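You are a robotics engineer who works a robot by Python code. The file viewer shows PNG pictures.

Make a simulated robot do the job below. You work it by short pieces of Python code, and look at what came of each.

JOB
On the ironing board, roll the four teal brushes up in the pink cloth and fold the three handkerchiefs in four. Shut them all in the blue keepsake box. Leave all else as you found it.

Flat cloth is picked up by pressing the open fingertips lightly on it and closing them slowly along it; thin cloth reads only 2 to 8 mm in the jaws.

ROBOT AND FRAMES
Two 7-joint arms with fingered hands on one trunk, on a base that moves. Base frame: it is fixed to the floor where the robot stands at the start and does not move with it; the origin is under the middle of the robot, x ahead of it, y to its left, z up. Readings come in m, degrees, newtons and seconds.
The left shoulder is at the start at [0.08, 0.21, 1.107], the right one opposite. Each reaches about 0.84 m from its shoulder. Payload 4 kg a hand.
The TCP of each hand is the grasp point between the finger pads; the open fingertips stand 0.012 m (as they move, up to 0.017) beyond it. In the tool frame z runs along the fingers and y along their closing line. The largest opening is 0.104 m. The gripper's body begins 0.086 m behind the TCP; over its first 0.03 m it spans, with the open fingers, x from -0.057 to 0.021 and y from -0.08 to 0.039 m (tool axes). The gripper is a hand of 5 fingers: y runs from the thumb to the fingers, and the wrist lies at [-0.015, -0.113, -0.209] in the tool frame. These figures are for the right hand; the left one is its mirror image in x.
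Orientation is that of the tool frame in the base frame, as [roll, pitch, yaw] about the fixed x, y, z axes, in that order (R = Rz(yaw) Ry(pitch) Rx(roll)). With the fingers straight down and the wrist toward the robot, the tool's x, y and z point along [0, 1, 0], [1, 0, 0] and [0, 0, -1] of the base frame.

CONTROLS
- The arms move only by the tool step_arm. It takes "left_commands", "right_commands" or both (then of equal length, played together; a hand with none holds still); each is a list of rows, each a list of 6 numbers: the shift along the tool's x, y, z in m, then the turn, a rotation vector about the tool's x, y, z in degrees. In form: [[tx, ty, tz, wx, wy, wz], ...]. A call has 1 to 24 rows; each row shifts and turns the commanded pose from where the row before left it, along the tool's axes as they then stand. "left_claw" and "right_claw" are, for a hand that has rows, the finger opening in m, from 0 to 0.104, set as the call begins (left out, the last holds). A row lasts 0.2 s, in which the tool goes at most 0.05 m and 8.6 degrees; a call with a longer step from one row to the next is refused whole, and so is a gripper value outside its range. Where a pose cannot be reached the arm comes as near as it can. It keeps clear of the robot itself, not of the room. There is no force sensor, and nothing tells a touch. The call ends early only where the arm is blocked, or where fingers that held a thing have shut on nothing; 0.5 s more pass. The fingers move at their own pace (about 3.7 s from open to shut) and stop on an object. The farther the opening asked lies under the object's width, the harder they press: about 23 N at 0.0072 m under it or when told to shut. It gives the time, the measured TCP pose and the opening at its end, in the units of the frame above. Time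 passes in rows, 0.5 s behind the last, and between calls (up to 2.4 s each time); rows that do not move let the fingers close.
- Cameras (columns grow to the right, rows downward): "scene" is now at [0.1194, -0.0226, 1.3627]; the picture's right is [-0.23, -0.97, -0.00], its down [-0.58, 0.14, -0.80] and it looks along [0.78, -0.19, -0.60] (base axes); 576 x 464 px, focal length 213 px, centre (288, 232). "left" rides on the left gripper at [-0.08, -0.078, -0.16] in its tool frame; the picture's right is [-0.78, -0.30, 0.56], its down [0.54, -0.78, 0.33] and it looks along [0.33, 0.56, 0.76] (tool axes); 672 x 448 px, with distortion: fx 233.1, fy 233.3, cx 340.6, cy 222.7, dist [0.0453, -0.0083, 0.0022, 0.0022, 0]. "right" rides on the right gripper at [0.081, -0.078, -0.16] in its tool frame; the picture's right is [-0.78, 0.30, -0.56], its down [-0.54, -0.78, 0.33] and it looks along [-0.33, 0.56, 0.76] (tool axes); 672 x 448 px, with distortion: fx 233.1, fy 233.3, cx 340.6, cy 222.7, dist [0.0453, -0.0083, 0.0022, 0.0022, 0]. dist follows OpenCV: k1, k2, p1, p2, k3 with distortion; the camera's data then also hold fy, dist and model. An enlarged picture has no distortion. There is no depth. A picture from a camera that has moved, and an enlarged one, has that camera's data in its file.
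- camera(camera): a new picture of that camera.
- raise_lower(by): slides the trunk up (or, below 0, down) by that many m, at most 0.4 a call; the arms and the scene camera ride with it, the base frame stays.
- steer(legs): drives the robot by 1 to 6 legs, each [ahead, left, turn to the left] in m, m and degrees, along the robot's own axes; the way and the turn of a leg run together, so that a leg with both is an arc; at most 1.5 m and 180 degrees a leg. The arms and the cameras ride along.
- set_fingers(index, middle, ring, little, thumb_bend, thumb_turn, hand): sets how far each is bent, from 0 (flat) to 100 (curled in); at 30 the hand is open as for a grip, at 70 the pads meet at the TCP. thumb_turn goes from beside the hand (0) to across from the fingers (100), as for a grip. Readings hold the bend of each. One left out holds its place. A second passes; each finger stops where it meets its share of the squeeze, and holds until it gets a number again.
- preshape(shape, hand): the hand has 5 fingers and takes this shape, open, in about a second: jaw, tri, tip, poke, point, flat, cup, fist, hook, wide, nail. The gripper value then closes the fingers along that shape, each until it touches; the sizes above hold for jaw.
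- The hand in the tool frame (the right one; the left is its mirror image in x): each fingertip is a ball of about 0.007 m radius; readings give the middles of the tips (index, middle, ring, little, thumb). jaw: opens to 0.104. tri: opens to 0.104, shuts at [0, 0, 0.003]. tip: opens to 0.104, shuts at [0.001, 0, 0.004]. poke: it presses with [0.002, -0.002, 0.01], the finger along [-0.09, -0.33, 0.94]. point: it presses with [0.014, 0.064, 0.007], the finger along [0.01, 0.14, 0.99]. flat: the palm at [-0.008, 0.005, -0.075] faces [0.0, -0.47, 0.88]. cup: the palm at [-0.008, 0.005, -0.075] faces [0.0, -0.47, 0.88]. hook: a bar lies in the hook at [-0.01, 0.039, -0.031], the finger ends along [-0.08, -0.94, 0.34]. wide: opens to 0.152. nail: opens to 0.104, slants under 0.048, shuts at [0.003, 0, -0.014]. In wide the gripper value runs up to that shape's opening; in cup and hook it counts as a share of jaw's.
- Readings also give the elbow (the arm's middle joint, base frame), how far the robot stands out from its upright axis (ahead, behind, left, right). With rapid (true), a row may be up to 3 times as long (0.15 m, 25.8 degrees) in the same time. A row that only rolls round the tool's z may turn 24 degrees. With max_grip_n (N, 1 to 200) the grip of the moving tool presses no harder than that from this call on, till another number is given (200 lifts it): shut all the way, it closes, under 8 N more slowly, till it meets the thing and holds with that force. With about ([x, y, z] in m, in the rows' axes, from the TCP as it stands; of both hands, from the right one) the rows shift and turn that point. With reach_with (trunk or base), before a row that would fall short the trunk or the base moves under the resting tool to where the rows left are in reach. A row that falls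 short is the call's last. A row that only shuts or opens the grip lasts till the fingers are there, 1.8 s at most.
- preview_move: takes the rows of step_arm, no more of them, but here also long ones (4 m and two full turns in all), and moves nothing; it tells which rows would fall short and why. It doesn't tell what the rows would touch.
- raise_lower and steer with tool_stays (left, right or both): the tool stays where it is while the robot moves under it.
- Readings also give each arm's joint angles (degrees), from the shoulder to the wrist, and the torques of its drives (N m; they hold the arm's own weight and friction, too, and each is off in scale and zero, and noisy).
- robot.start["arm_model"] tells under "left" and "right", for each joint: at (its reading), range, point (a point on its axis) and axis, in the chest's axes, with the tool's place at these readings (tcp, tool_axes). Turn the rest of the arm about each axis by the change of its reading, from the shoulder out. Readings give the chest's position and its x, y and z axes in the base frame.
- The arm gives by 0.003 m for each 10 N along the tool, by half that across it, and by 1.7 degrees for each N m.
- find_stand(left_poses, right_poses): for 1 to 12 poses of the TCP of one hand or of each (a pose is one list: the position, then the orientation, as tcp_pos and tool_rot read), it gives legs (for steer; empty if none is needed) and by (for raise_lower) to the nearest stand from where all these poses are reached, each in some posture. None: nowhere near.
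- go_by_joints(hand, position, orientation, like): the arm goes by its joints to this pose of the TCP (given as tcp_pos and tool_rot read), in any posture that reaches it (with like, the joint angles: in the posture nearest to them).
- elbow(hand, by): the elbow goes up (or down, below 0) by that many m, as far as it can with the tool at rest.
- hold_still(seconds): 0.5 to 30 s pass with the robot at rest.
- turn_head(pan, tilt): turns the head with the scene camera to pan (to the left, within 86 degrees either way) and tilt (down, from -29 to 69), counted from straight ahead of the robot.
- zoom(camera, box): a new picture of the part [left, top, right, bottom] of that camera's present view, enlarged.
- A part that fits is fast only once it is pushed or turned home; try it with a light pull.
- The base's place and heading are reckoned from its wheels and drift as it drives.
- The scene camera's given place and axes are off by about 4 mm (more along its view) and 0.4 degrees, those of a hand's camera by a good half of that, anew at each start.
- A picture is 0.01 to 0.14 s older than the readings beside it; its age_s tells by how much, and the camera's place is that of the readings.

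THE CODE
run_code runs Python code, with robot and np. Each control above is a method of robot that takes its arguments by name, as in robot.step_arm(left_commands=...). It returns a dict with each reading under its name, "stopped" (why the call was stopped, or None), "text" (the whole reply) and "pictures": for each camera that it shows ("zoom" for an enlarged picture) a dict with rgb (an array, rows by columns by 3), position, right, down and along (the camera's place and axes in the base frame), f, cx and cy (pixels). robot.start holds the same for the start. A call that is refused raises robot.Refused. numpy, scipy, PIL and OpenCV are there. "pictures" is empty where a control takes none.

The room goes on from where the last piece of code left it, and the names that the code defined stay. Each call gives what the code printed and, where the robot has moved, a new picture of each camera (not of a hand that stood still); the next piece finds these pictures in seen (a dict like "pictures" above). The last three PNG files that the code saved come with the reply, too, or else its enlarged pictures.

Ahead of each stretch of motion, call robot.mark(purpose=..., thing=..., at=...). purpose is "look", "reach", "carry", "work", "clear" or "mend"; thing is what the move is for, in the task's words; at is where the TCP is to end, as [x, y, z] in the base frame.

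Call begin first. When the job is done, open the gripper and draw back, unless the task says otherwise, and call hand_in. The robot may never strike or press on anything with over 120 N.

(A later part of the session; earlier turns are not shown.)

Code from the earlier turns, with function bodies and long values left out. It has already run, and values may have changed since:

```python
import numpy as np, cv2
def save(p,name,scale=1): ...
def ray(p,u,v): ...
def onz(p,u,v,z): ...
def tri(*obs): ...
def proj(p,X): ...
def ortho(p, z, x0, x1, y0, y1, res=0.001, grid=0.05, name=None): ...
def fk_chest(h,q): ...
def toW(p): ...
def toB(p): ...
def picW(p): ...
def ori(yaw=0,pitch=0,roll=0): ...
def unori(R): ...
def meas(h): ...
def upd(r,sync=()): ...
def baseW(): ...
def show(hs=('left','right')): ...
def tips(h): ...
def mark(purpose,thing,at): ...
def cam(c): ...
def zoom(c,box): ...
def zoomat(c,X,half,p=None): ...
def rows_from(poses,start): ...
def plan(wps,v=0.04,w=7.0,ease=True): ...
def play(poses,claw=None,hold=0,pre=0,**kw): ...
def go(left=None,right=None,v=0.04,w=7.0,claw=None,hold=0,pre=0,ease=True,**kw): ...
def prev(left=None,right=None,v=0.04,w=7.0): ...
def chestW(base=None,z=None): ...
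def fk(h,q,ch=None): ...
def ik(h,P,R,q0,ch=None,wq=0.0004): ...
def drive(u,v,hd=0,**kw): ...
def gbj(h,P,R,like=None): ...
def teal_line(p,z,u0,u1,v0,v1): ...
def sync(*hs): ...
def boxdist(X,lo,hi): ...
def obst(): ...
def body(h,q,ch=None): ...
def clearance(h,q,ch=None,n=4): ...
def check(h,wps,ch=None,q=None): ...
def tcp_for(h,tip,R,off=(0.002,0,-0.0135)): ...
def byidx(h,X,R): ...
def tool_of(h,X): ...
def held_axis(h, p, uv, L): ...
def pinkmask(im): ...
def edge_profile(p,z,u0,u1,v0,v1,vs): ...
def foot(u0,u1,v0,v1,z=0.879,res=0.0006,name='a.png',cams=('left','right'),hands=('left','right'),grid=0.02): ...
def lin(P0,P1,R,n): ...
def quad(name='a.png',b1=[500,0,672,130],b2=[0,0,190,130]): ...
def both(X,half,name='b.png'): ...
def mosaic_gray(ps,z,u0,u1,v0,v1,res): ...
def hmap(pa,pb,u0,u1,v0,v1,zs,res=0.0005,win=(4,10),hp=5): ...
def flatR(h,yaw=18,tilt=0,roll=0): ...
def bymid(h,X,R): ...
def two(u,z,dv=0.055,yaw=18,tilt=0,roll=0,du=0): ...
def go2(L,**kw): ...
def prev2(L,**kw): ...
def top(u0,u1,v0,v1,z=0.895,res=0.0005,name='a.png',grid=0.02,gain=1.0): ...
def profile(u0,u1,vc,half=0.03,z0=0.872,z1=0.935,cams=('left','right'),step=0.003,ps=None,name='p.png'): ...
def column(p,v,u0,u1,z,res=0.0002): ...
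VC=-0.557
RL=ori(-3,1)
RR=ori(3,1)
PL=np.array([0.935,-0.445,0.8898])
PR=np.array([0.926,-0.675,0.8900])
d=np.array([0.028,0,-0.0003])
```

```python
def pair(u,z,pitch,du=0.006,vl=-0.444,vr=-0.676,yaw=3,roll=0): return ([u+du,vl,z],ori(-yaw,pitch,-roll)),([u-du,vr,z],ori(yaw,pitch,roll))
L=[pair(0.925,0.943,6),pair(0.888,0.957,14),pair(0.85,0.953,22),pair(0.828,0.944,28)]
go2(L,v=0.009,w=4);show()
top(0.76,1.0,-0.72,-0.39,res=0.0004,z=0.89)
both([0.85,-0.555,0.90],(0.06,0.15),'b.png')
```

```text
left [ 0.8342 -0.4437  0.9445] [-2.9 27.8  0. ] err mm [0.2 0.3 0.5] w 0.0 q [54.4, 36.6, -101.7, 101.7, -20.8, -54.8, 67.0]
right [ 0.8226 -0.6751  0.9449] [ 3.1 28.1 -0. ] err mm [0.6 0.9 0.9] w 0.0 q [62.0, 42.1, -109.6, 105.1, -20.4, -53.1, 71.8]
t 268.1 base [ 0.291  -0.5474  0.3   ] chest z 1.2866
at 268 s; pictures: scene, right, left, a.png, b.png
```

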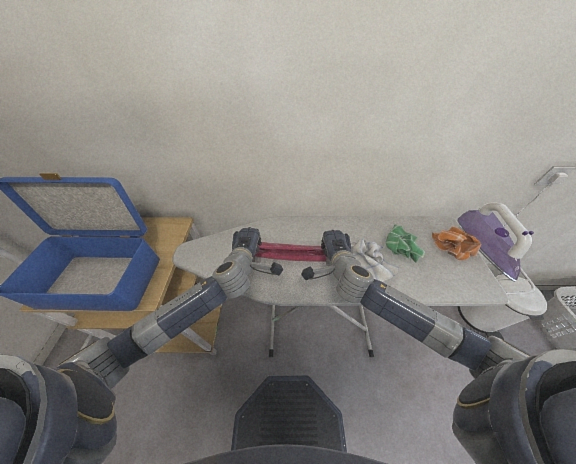

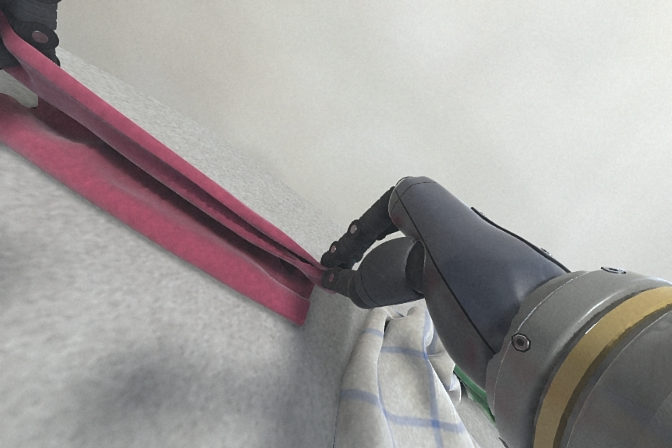

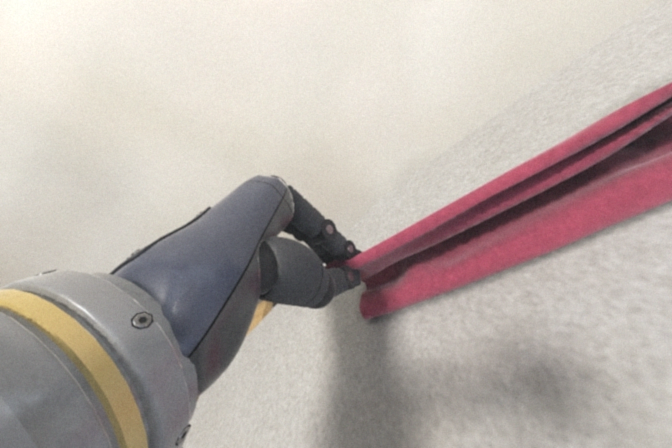

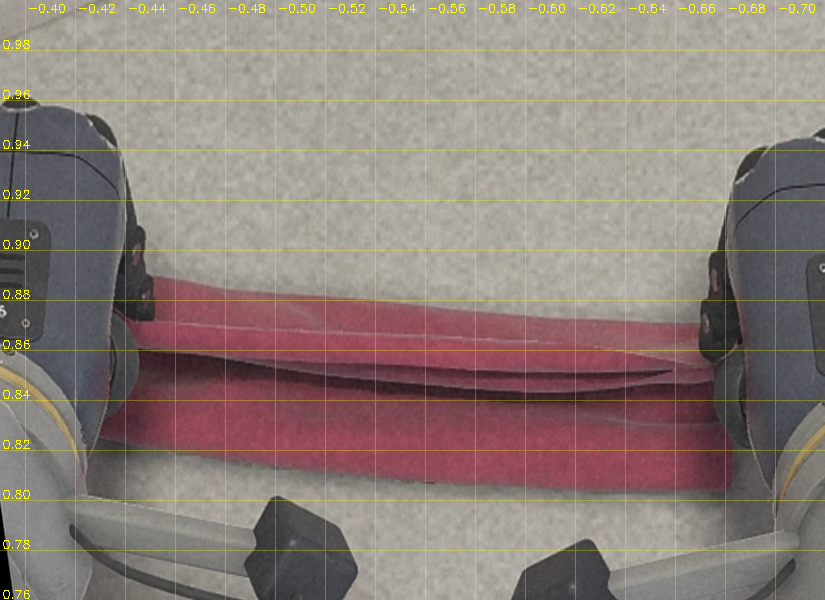

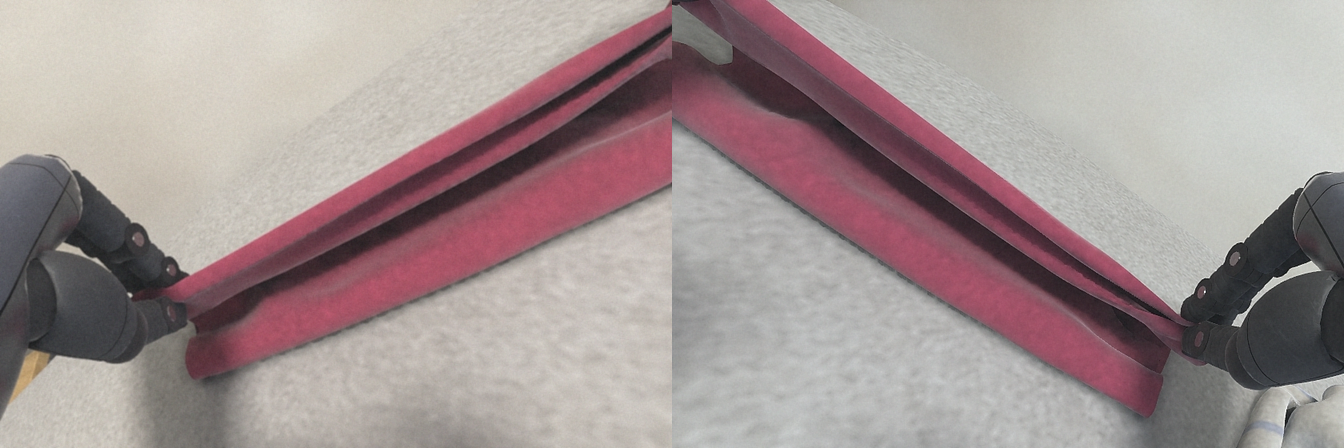

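```python
L=[pair(0.812,0.927,35),pair(0.802,0.911,42)]
go2(L,v=0.008,w=4);show()
mark('clear','pink cloth',[0.77,-0.43,0.95])
go2([pair(0.798,0.914,42)],claw={'left':0.028,'right':0.028},max_grip_n=200,hold=5)
L=[pair(0.78,0.925,35,vl=-0.435,vr=-0.685),pair(0.79,0.965,8,du=0,vl=-0.42,vr=-0.69,roll=3)]
go2(L,v=[0.008,0.02],w=7);show()
top(0.74,0.92,-0.72,-0.39,res=0.0004,z=0.89)
both([0.83,-0.555,0.89],(0.06,0.15),'b.png')
profile(0.76,0.90,-0.555,z1=0.93,step=0.005)
```

```text
left [ 0.8085 -0.4442  0.9121] [-2.8 41.8 -0.3] err mm [ 0.5 -0.2  1.1] w 0.0 q [73.0, 28.8, -124.1, 95.8, -60.5, -46.1, 94.0]
right [ 0.7959 -0.6757  0.9119] [ 2.9 42.1 -0.1] err mm [-0.1  0.3  0.9] w 0.0 q [79.2, 34.0, -130.7, 98.6, -62.1, -46.6, 98.5]
t 270.0 base [ 0.291  -0.5474  0.3   ] chest z 1.2866
left [ 0.7904 -0.4193  0.9662] [-3.   7.9 -3. ] err mm [0.4 0.7 1.2] w 0.0291 q [53.7, 47.3, -92.4, 109.9, 15.7, -70.4, 52.9]
right [ 0.7903 -0.6898  0.9657] [2.9 8.  2.8] err mm [0.3 0.2 0.7] w 0.0295 q [57.0, 54.6, -97.7, 110.5, 19.1, -66.5, 57.8]
t 273.8 base [ 0.291  -0.5474  0.3   ] chest z 1.2867
0.900:0.884(0.7) 0.895:0.884(0.7) 0.890:0.884(0.8) 0.885:0.884(0.9) 0.880:0.884(0.7) 0.875:0.890(0.8) 0.870:0.896(0.9) 0.865:0.900(0.9) 0.860:0.906(0.9) 0.855:0.911(0.8) 0.850:0.916(0.7) 0.845:0.902(0.7) 0.840:0.902(0.6) 0.835:0.902(0.5) 0.830:0.901(0.7) 0.825:0.905(0.8) 0.820:0.907(0.7) 0.815:0.904(0.5) 0.810:0.902(0.7) 0.805:0.900(0.8) 0.800:0.897(0.6) 0.795:0.896(0.7) 0.790:0.877(0.9) 0.785:0.885(0.9) 0.780:0.884(0.9) 0.775:0.884(0.9) 0.770:0.885(0.9) 0.765:0.884(0.9)
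at 274 s; pictures: scene, right, left, a.png, b.png, p.png
```

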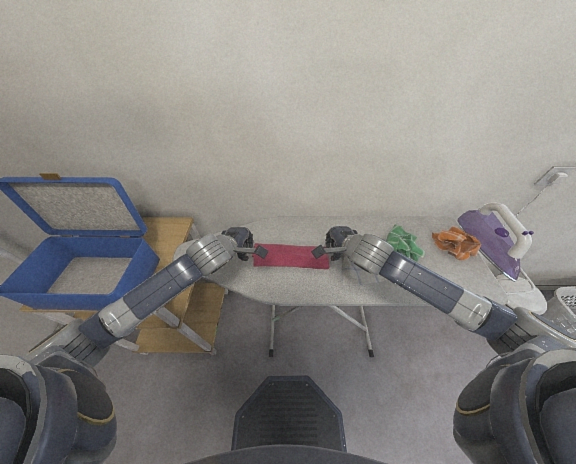

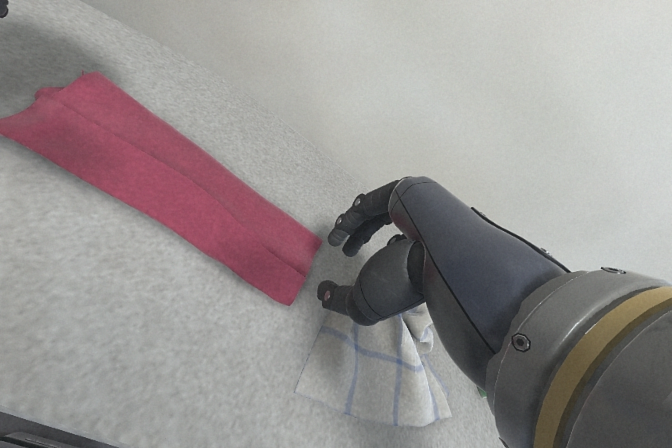

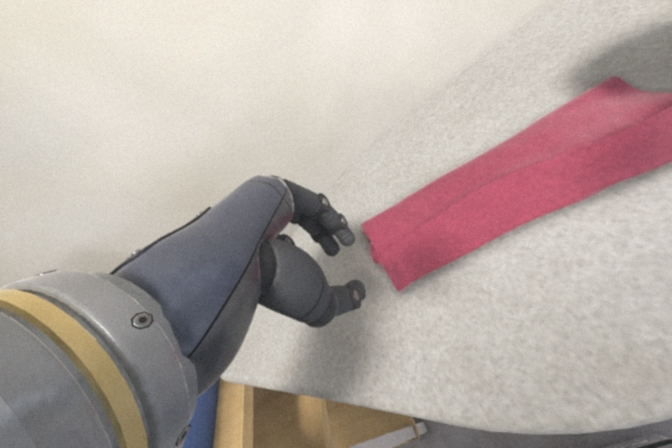

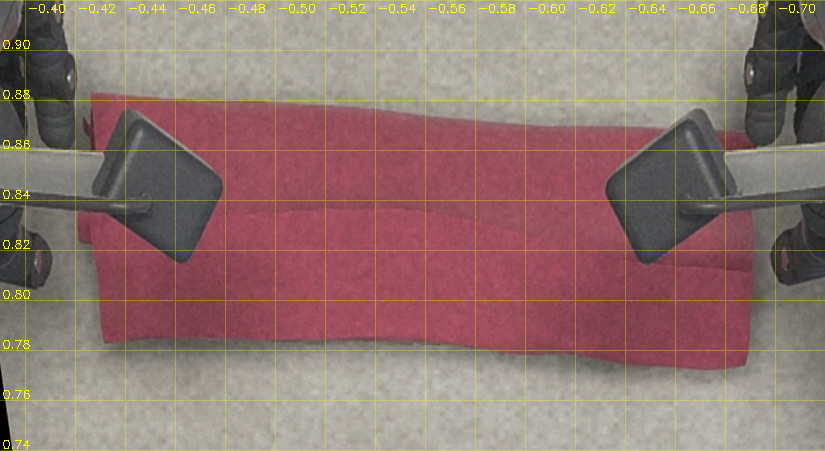

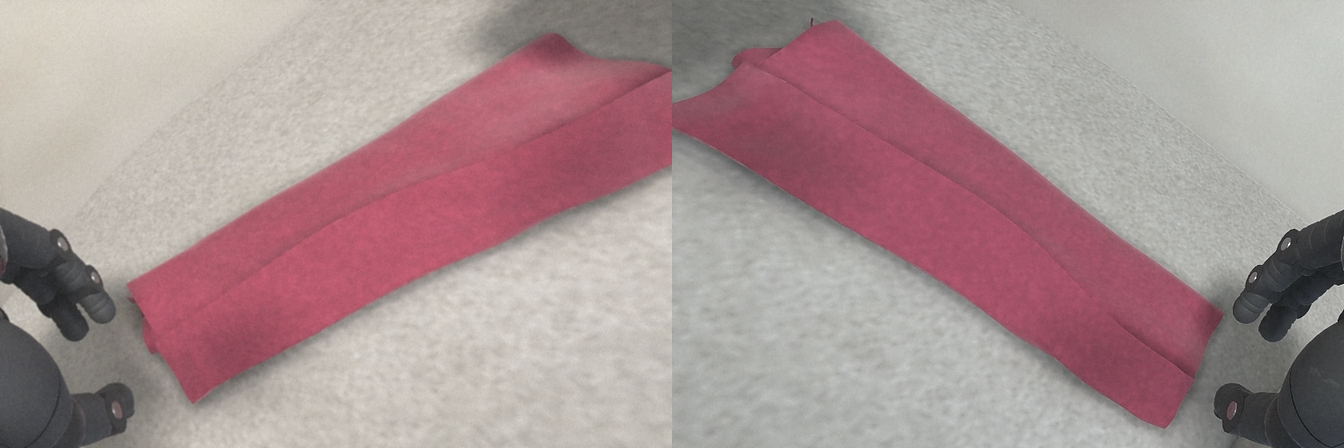

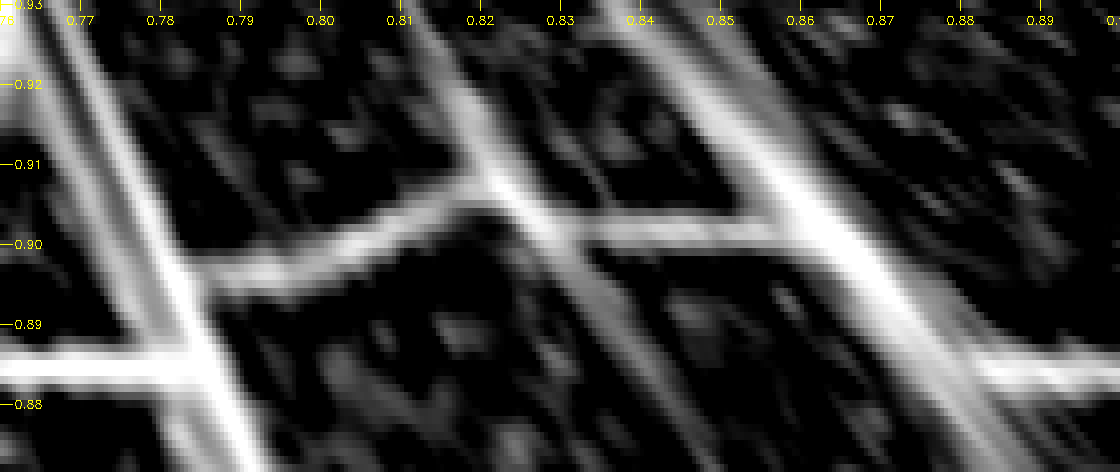

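```python
sync()
FT=(0.0,0.042,0.004)
def fing(h,X,R,off=FT): return (tcp_for(h,X,R,off),R)
def twof(u,z,dv=0.068,yaw=20,pitch=-12,du=0.004,roll=3,off=FT):
    return fing('left',[u+du,VC+dv,z],ori(-yaw,pitch,-roll),off),fing('right',[u-du,VC-dv,z],ori(yaw,pitch,roll),off)
mark('work','pink cloth',twof(0.735,0.892)[1][0])
L=[twof(0.846,0.935),twof(0.846,0.9055)]
prev2(L)
go2(L,v=[0.012,0.007],claw={'left':0.07,'right':0.07},w=4);show();print(tips('left')[[0,1,4]],tips('right')[[0,1,4]])
go2([twof(0.812,0.905),twof(0.795,0.897),twof(0.78,0.8915)],v=0.006);show()
both([0.80,-0.555,0.89],(0.06,0.15),'b.png')
top(0.72,0.92,-0.72,-0.39,res=0.0004,z=0.89);
```

```text
7 rows; every row is in reach
left fingertips at the last pose, as now bent (base frame): [[0.776, -0.569, 0.91], [0.784, -0.553, 0.909], [0.778, -0.529, 0.972], [0.784, -0.518, 0.978], [0.742, -0.543, 0.92]]
right fingertips at the last pose, as now bent (base frame): [[0.755, -0.701, 0.911], [0.759, -0.718, 0.909], [0.749, -0.74, 0.972], [0.752, -0.751, 0.979], [0.716, -0.72, 0.92]]
left [ 0.8128 -0.4754  0.9176] [-20.  -11.8  -3. ] err mm [ 0.5 -0.3 -0.5] w 0.0682 q [31.3, 56.6, -82.6, 83.8, 45.2, -69.5, 32.4]
right [ 0.8048 -0.6395  0.9176] [ 19.7 -12.    2.9] err mm [ 0.6 -0.5 -0.5] w 0.0698 q [36.7, 62.5, -91.0, 86.9, 50.6, -65.1, 35.4]
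t 276.9 base [ 0.291  -0.5474  0.3   ] chest z 1.2876
[[ 0.8478 -0.4978  0.9061]
 [ 0.8529 -0.4808  0.9053]
 [ 0.7723 -0.4617  0.9235]] [[ 0.8397 -0.6174  0.9057]
 [ 0.8453 -0.634   0.9041]
 [ 0.7645 -0.6532  0.924 ]]
left [ 0.7465 -0.4749  0.905 ] [-19.9 -11.4  -2.9] err mm [0.3 0.1 0.9] w 0.0694 q [40.2, 50.5, -90.4, 97.6, 37.2, -72.4, 38.8]
right [ 0.7386 -0.6399  0.9053] [ 19.5 -11.5   2.8] err mm [ 0.3 -0.9  1.2] w 0.0701 q [45.2, 57.7, -98.4, 100.5, 41.7, -67.5, 43.0]
t 279.9 base [ 0.291  -0.5474  0.3   ] chest z 1.2869
at 281 s; pictures: scene, right, left, b.png, a.png
```

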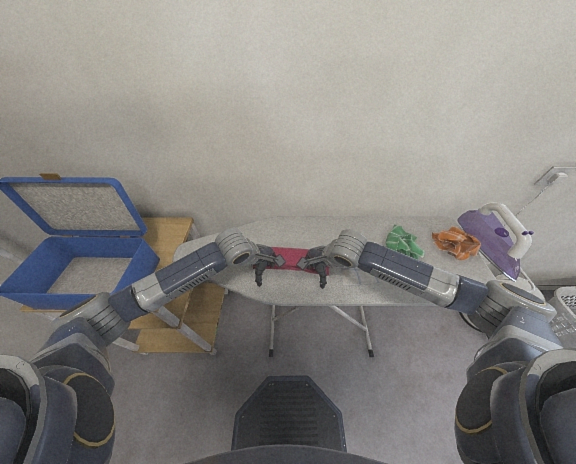

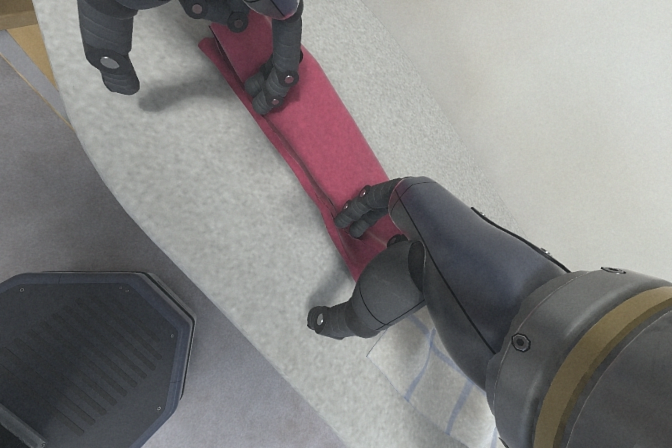

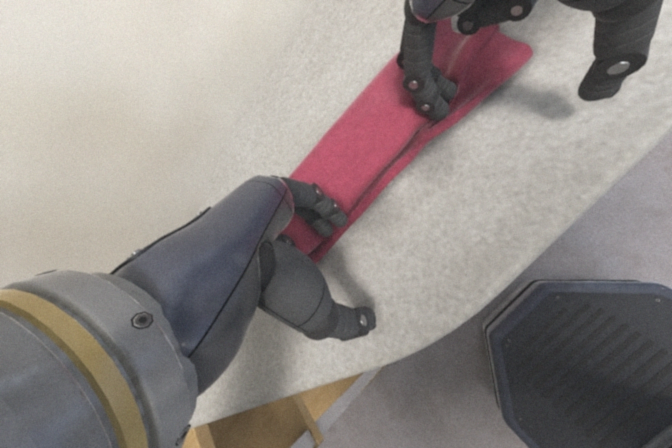

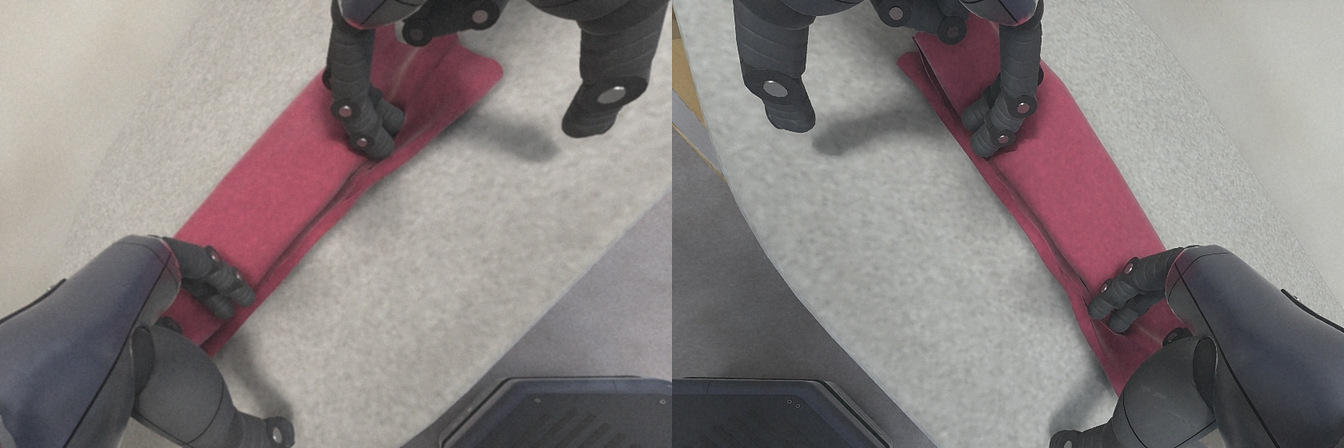

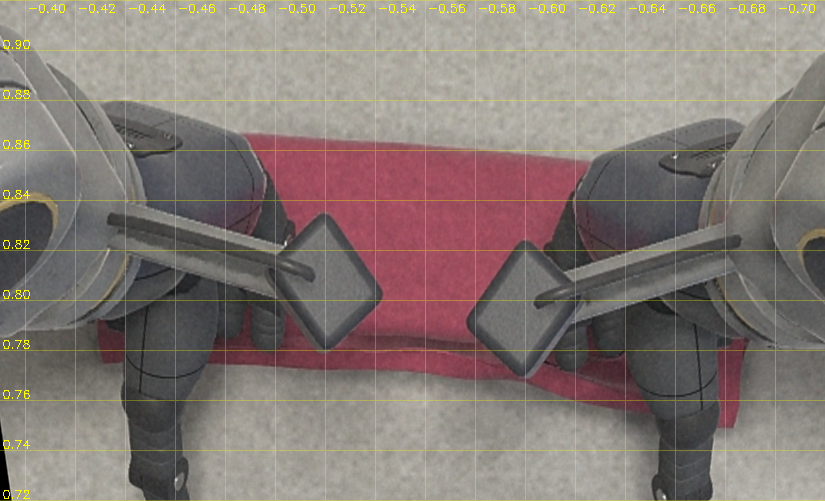

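```python
go2([twof(0.755,0.8905),twof(0.728,0.8905),twof(0.722,0.91)],v=[0.006,0.007,0.012])
go2([(([0.76,-0.42,0.965],ori(-8,0,-3)),([0.76,-0.69,0.965],ori(8,0,3)))],v=0.025);show()
both([0.79,-0.555,0.89],(0.08,0.15),'b.png')
top(0.68,0.90,-0.72,-0.39,res=0.0004,z=0.885)
profile(0.72,0.88,-0.555,z1=0.93,step=0.005)
```

```text
left [ 0.7602 -0.4198  0.9645] [-8.  -0.1 -3. ] err mm [ 0.2  0.2 -0.5] w 0.0685 q [54.3, 49.6, -90.7, 111.4, 27.3, -74.7, 46.1]
right [ 0.7598 -0.6916  0.9656] [ 8.1 -0.1  2.8] err mm [-0.2 -1.6  0.6] w 0.0701 q [57.8, 59.1, -96.9, 112.2, 32.7, -68.8, 51.3]
t 285.2 base [ 0.291  -0.5474  0.3   ] chest z 1.2873
0.880:0.884(0.8) 0.875:0.884(0.8) 0.870:0.884(0.8) 0.865:0.885(0.6) 0.860:0.887(0.6) 0.855:0.893(0.8) 0.850:0.900(1.0) 0.845:0.905(0.9) 0.840:0.909(0.8) 0.835:0.915(0.7) 0.830:0.921(0.7) 0.825:0.900(0.6) 0.820:0.901(0.5) 0.815:0.902(0.6) 0.810:0.902(0.7) 0.805:0.902(0.6) 0.800:0.872(0.7) 0.795:0.879(0.8) 0.790:0.887(0.9) 0.785:0.892(1.0) 0.780:0.896(0.8) 0.775:0.900(0.8) 0.770:0.884(0.9) 0.765:0.885(0.9) 0.760:0.884(0.8) 0.755:0.884(0.9) 0.750:0.885(0.9) 0.745:0.885(0.9) 0.740:0.885(0.9) 0.735:0.885(0.9) 0.730:0.885(0.9) 0.725:0.885(0.8) 0.720:0.885(0.9)
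at 285 s; pictures: scene, right, left, b.png, a.png, p.png
```

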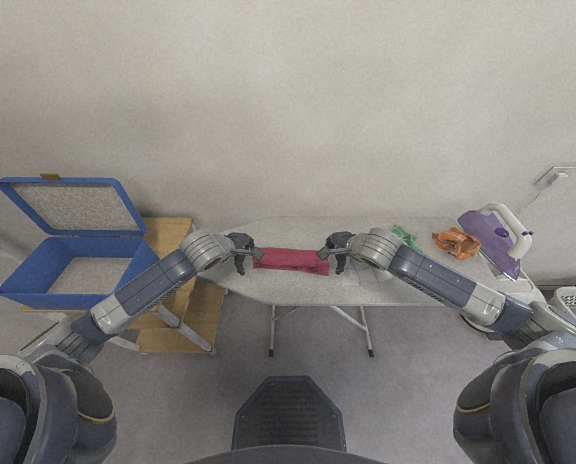

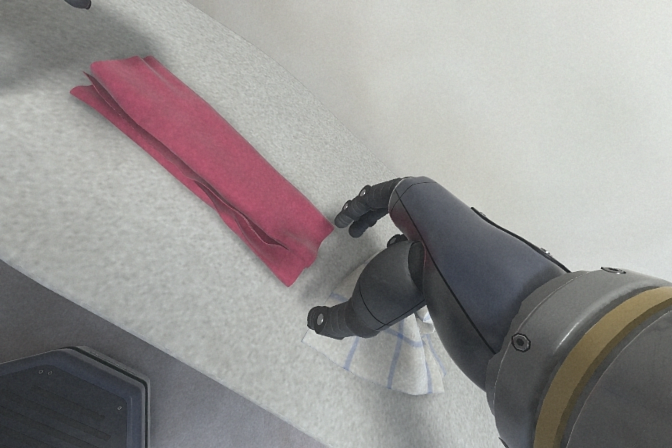

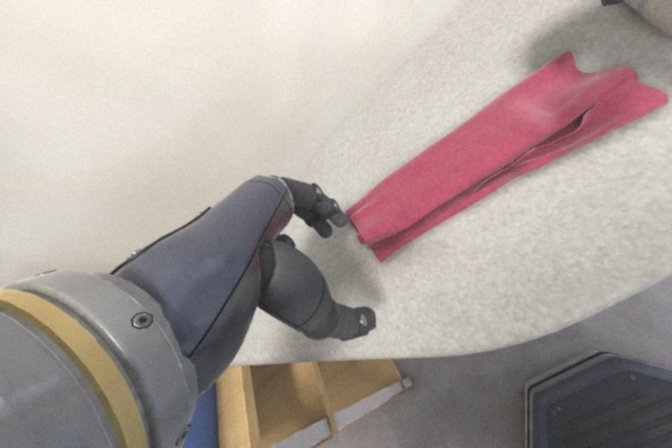

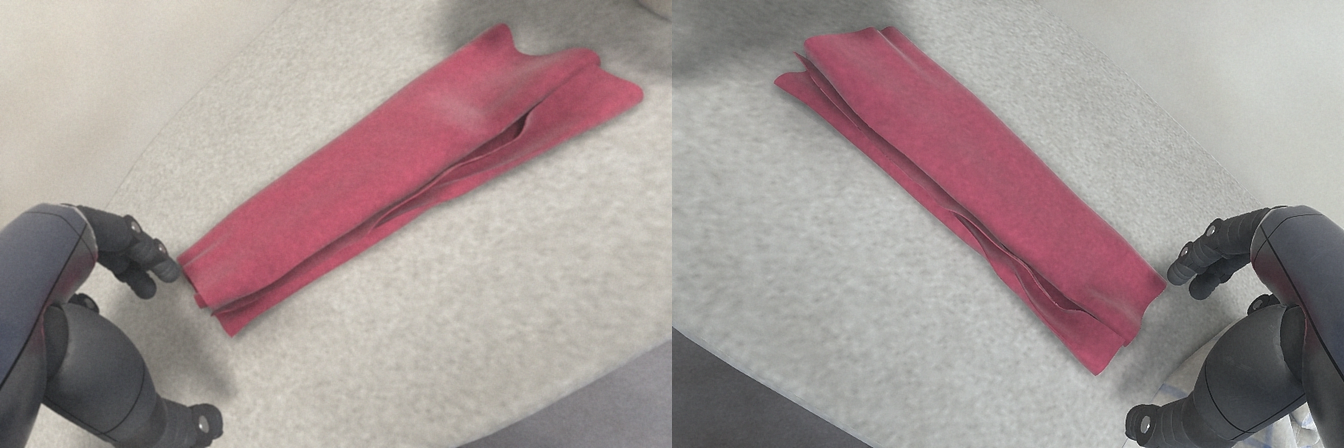

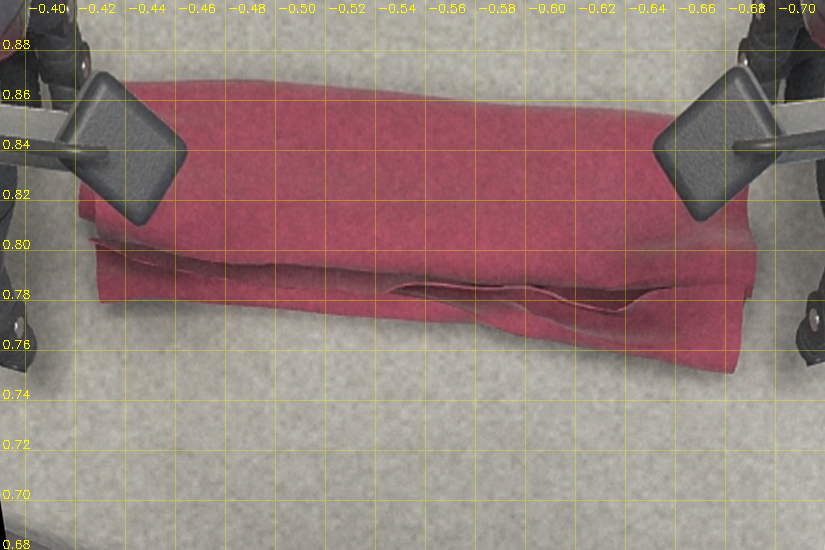

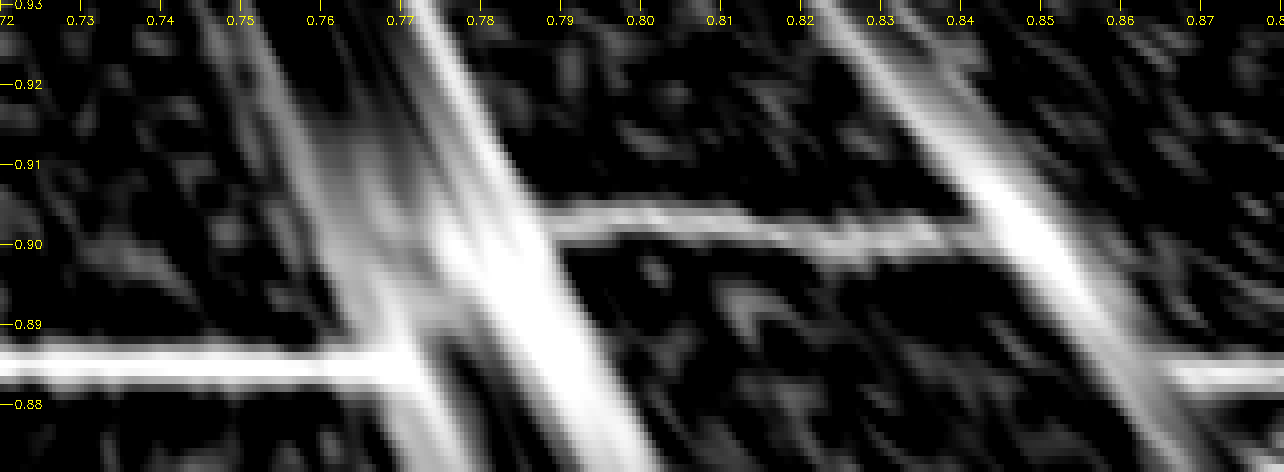

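```python
mark('reach','pink roll',[0.825,-0.538,0.894])
upd(robot.preshape(shape='jaw',hand='right'));sync()
RR=ori(-3,-2.5);P0=np.array([0.8255,-0.539,0.894])
go([([0.76,-0.37,0.97],ori(-15,0,-10)),([0.76,-0.33,0.97],ori(-20,0,-15)),([0.76,-0.33,0.97],ori(-20,0,-15))],[(P0+[-0.02,-0.05,0.06],RR),P0+[0,0,0.025],P0],v=[0.025,0.02,0.006],claw={'right':0.074},max_grip_n=200);show()
both([0.80,-0.555,0.89],(0.08,0.15),'a.png')
go(right=[P0],claw={'right':0.02},max_grip_n=7,hold=8);show(['right']);print(tips('right'))
both([0.80,-0.555,0.89],(0.08,0.15),'b.png')
```

```text
left [ 0.7605 -0.33    0.9699] [-19.8   0.2 -15. ] err mm [ 0.5  0.  -0.1] w 0.0685 q [75.7, 56.0, -89.3, 102.7, 67.2, -59.1, 7.4]
right [ 0.8267 -0.5381  0.8952] [-3.4 -2.5  0.1] err mm [1.2 0.9 1.2] w 0.0756 q [12.2, 55.6, -85.4, 77.6, 22.4, -75.0, 73.9]
t 289.7 base [ 0.291  -0.5474  0.3   ] chest z 1.2866
right [ 0.827  -0.5377  0.8996] [-3.3 -2.3  0.3] err mm [1.5 1.3 5.6] w 0.0273 q [12.2, 55.9, -85.1, 77.8, 22.6, -75.2, 73.7]
t 292.7 base [ 0.291  -0.5474  0.3   ] chest z 1.2866
[[ 0.8435 -0.533   0.8958]
 [ 0.8424 -0.5496  0.8954]
 [ 0.8363 -0.5662  0.8977]
 [ 0.8386 -0.5801  0.91  ]
 [ 0.8037 -0.5358  0.8987]]
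at 293 s; pictures: scene, right, left, a.png, b.png
```

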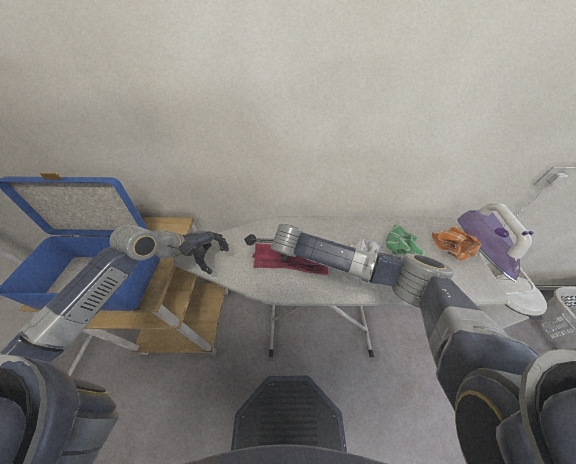

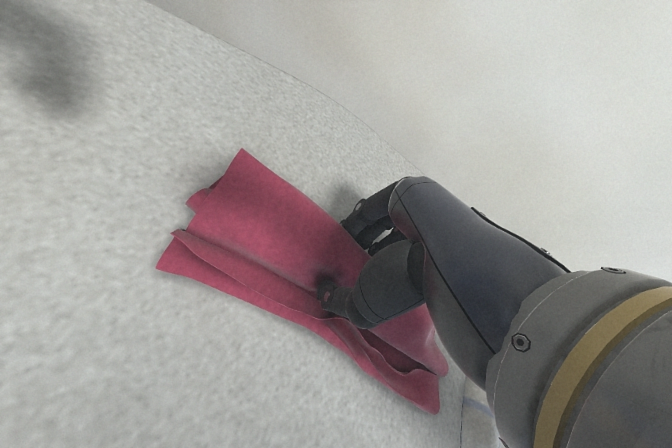

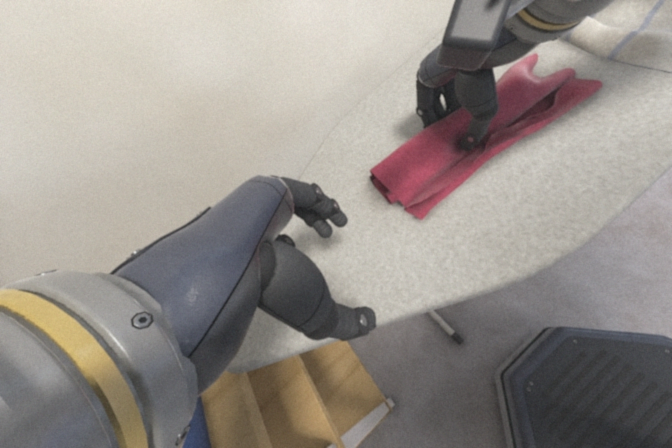

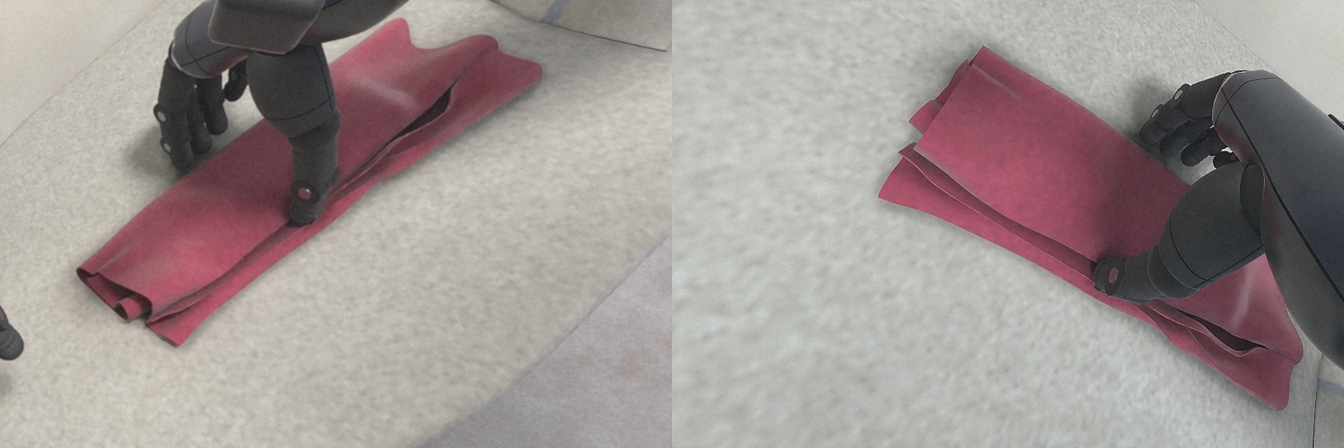

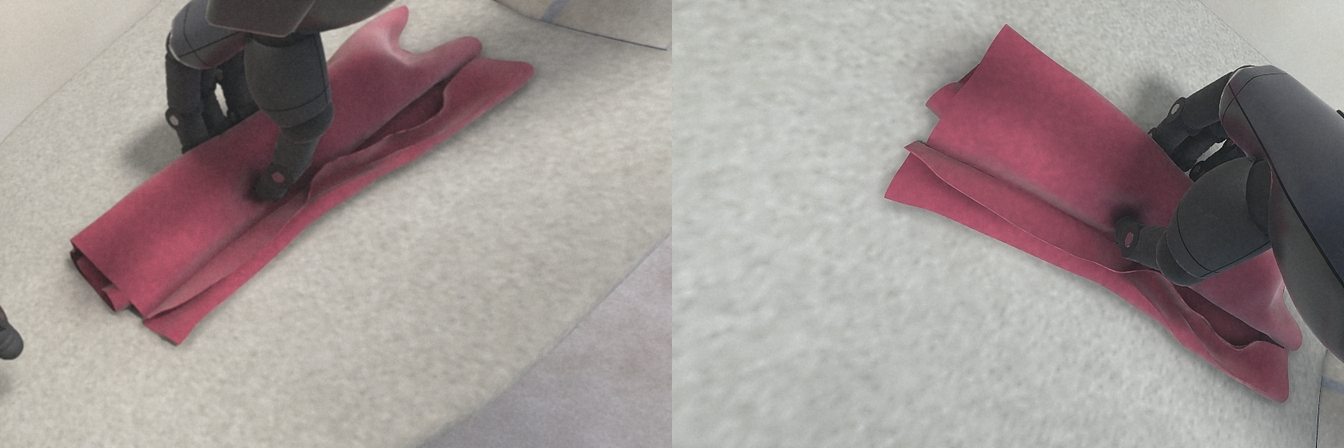

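```python
mark('work','pink roll',P0+[0.02,0,0.07])
go(right=[P0+[0.002,0,0.015],P0+[0.012,0,0.04]],v=0.006,claw={'right':0.0},max_grip_n=9);show(['right'])
both([0.81,-0.555,0.90],(0.08,0.16),'a.png')
```

```text
right [ 0.8386 -0.5381  0.9349] [-3.3 -2.5  0.2] err mm [1.1 0.9 0.9] w 0.0071 q [11.7, 59.9, -82.3, 78.8, 26.4, -78.5, 71.4]
t 294.9 base [ 0.291  -0.5474  0.3   ] chest z 1.2875
at 295 s; pictures: scene, right, a.png
```

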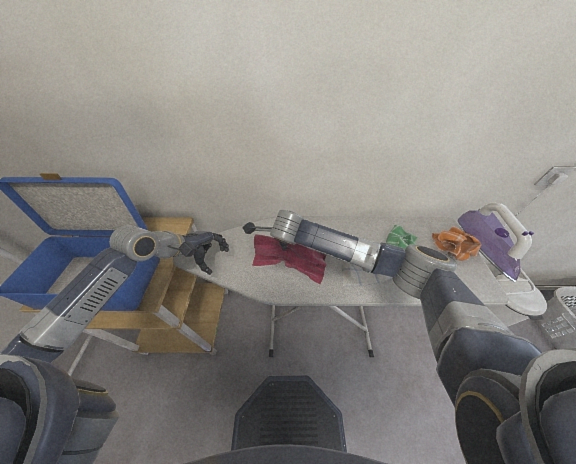

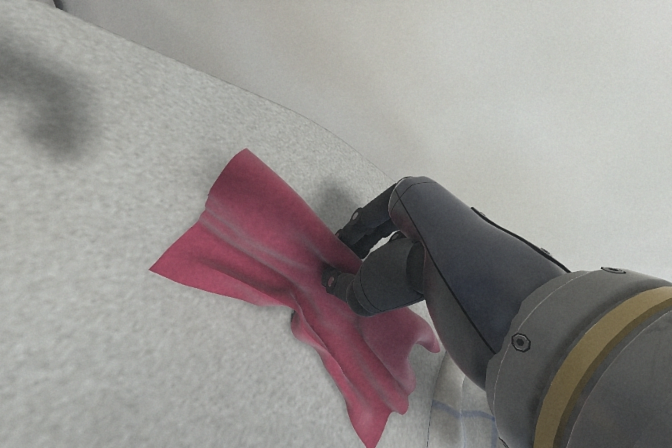

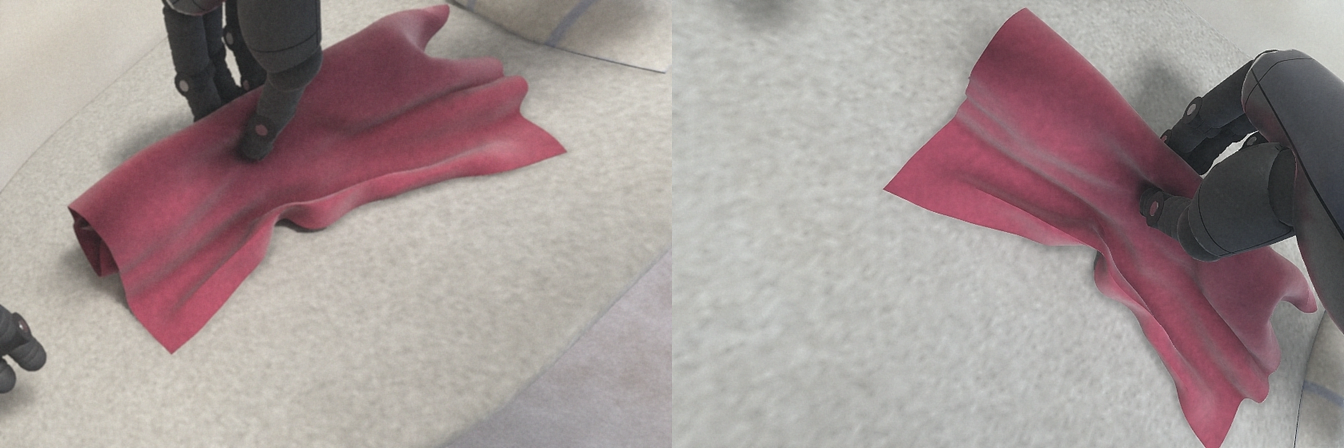

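```python
print(tips('right'))
za=zoomat('left',[0.83,-0.44,0.90],(0.04,0.035));save(za,'a.png',1.3)
top(0.70,0.93,-0.72,-0.39,res=0.0004,z=0.89,name='b.png');
```

```text
[[ 0.8451 -0.532   0.9304]
 [ 0.8434 -0.5491  0.9318]
 [ 0.8417 -0.5661  0.9334]
 [ 0.8417 -0.5813  0.947 ]
 [ 0.8261 -0.5373  0.9332]]
at 297 s; pictures: a.png, b.png
```

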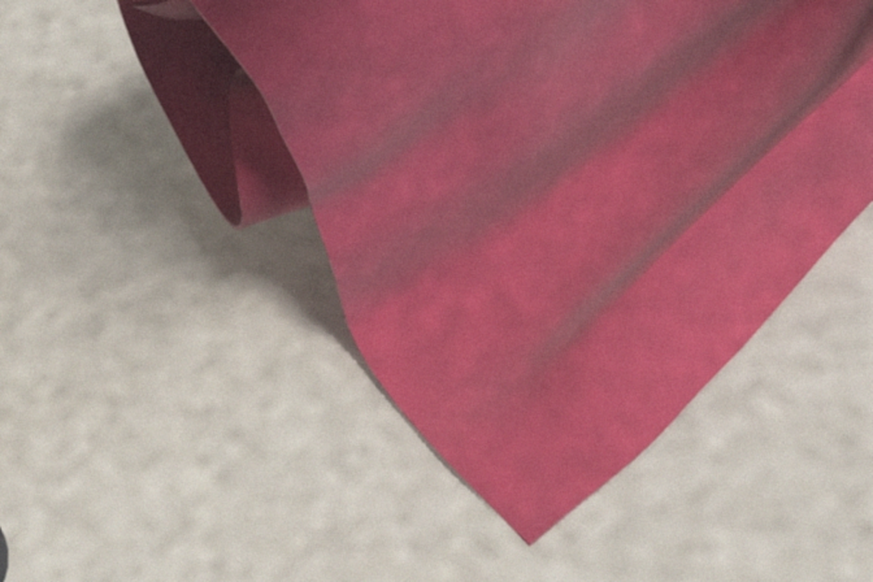

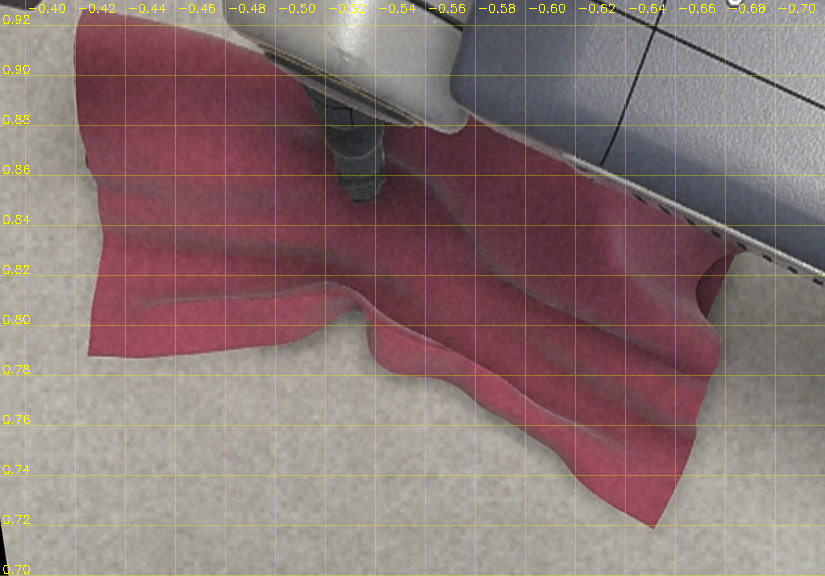

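```python
go(right=[([0.835,-0.539,0.962],ori(8,-2,-10))],v=0.005,w=2.5,claw={'right':0.0},max_grip_n=14);show(['right'])
both([0.82,-0.555,0.92],(0.09,0.17),'a.png')
z=zoomat('scene',[0.82,-0.555,0.91],(0.1,0.17));save(z,'b.png',1.4)
```

```text
right [ 0.8363 -0.5386  0.9633] [  7.9  -1.7 -10. ] err mm [1.3 0.4 1.3] w 0.0043 q [9.5, 66.3, -84.8, 80.3, 30.1, -81.9, 60.7]
t 298.9 base [ 0.291  -0.5474  0.3   ] chest z 1.2863
at 300 s; pictures: scene, right, a.png, b.png
```

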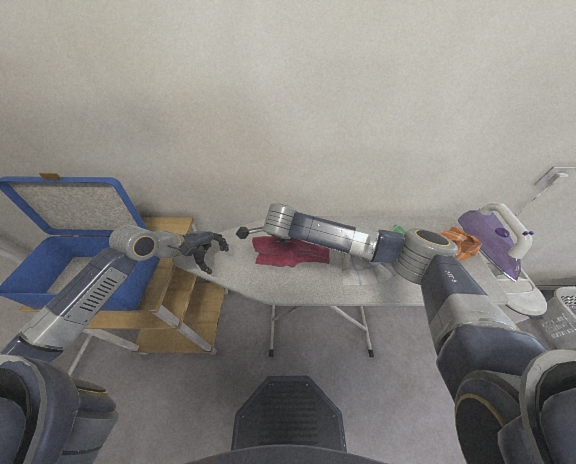

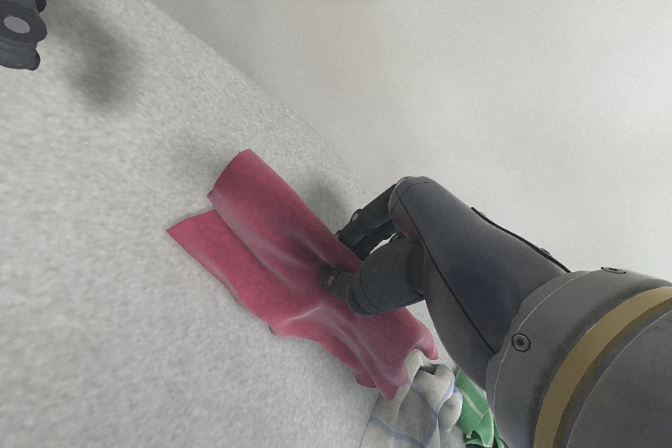

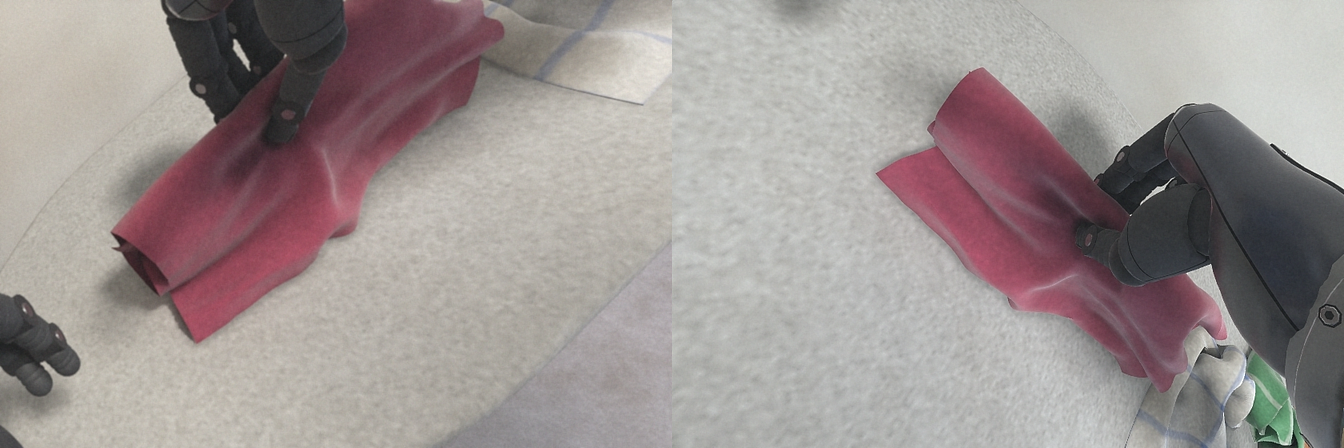

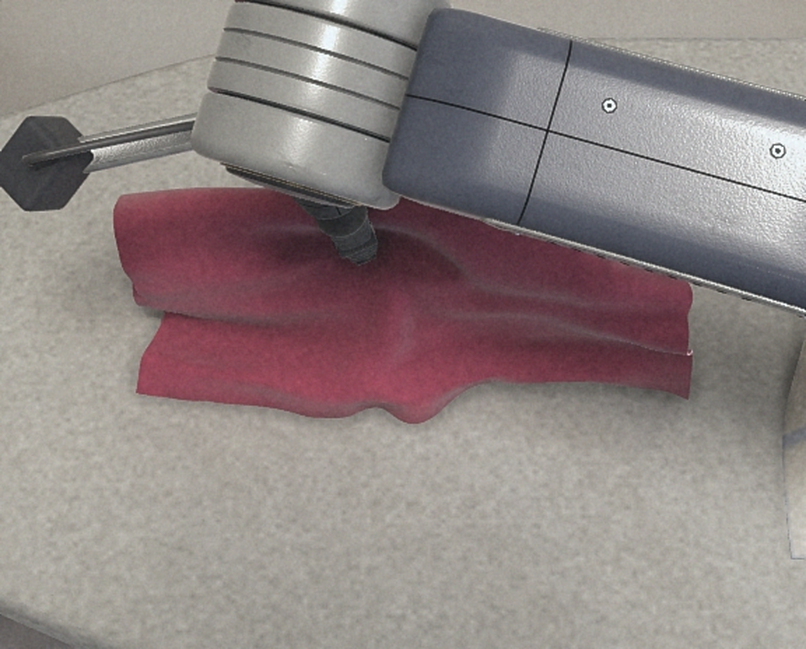

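```python
go(right=[([0.84,-0.539,0.99],ori(11,-2,-3))],v=0.005,w=2.5);show(['right'])
both([0.82,-0.555,0.93],(0.09,0.17),'a.png')
z=zoomat('scene',[0.82,-0.555,0.93],(0.1,0.17));save(z,'b.png',1.4)
```

```text
right [ 0.8408 -0.5384  0.9911] [10.5 -1.8 -2.9] err mm [0.8 0.6 1.1] w 0.0043 q [14.4, 66.5, -80.3, 84.0, 34.8, -78.4, 56.2]
t 301.4 base [ 0.291  -0.5474  0.3   ] chest z 1.2863
at 302 s; pictures: scene, right, a.png, b.png
```

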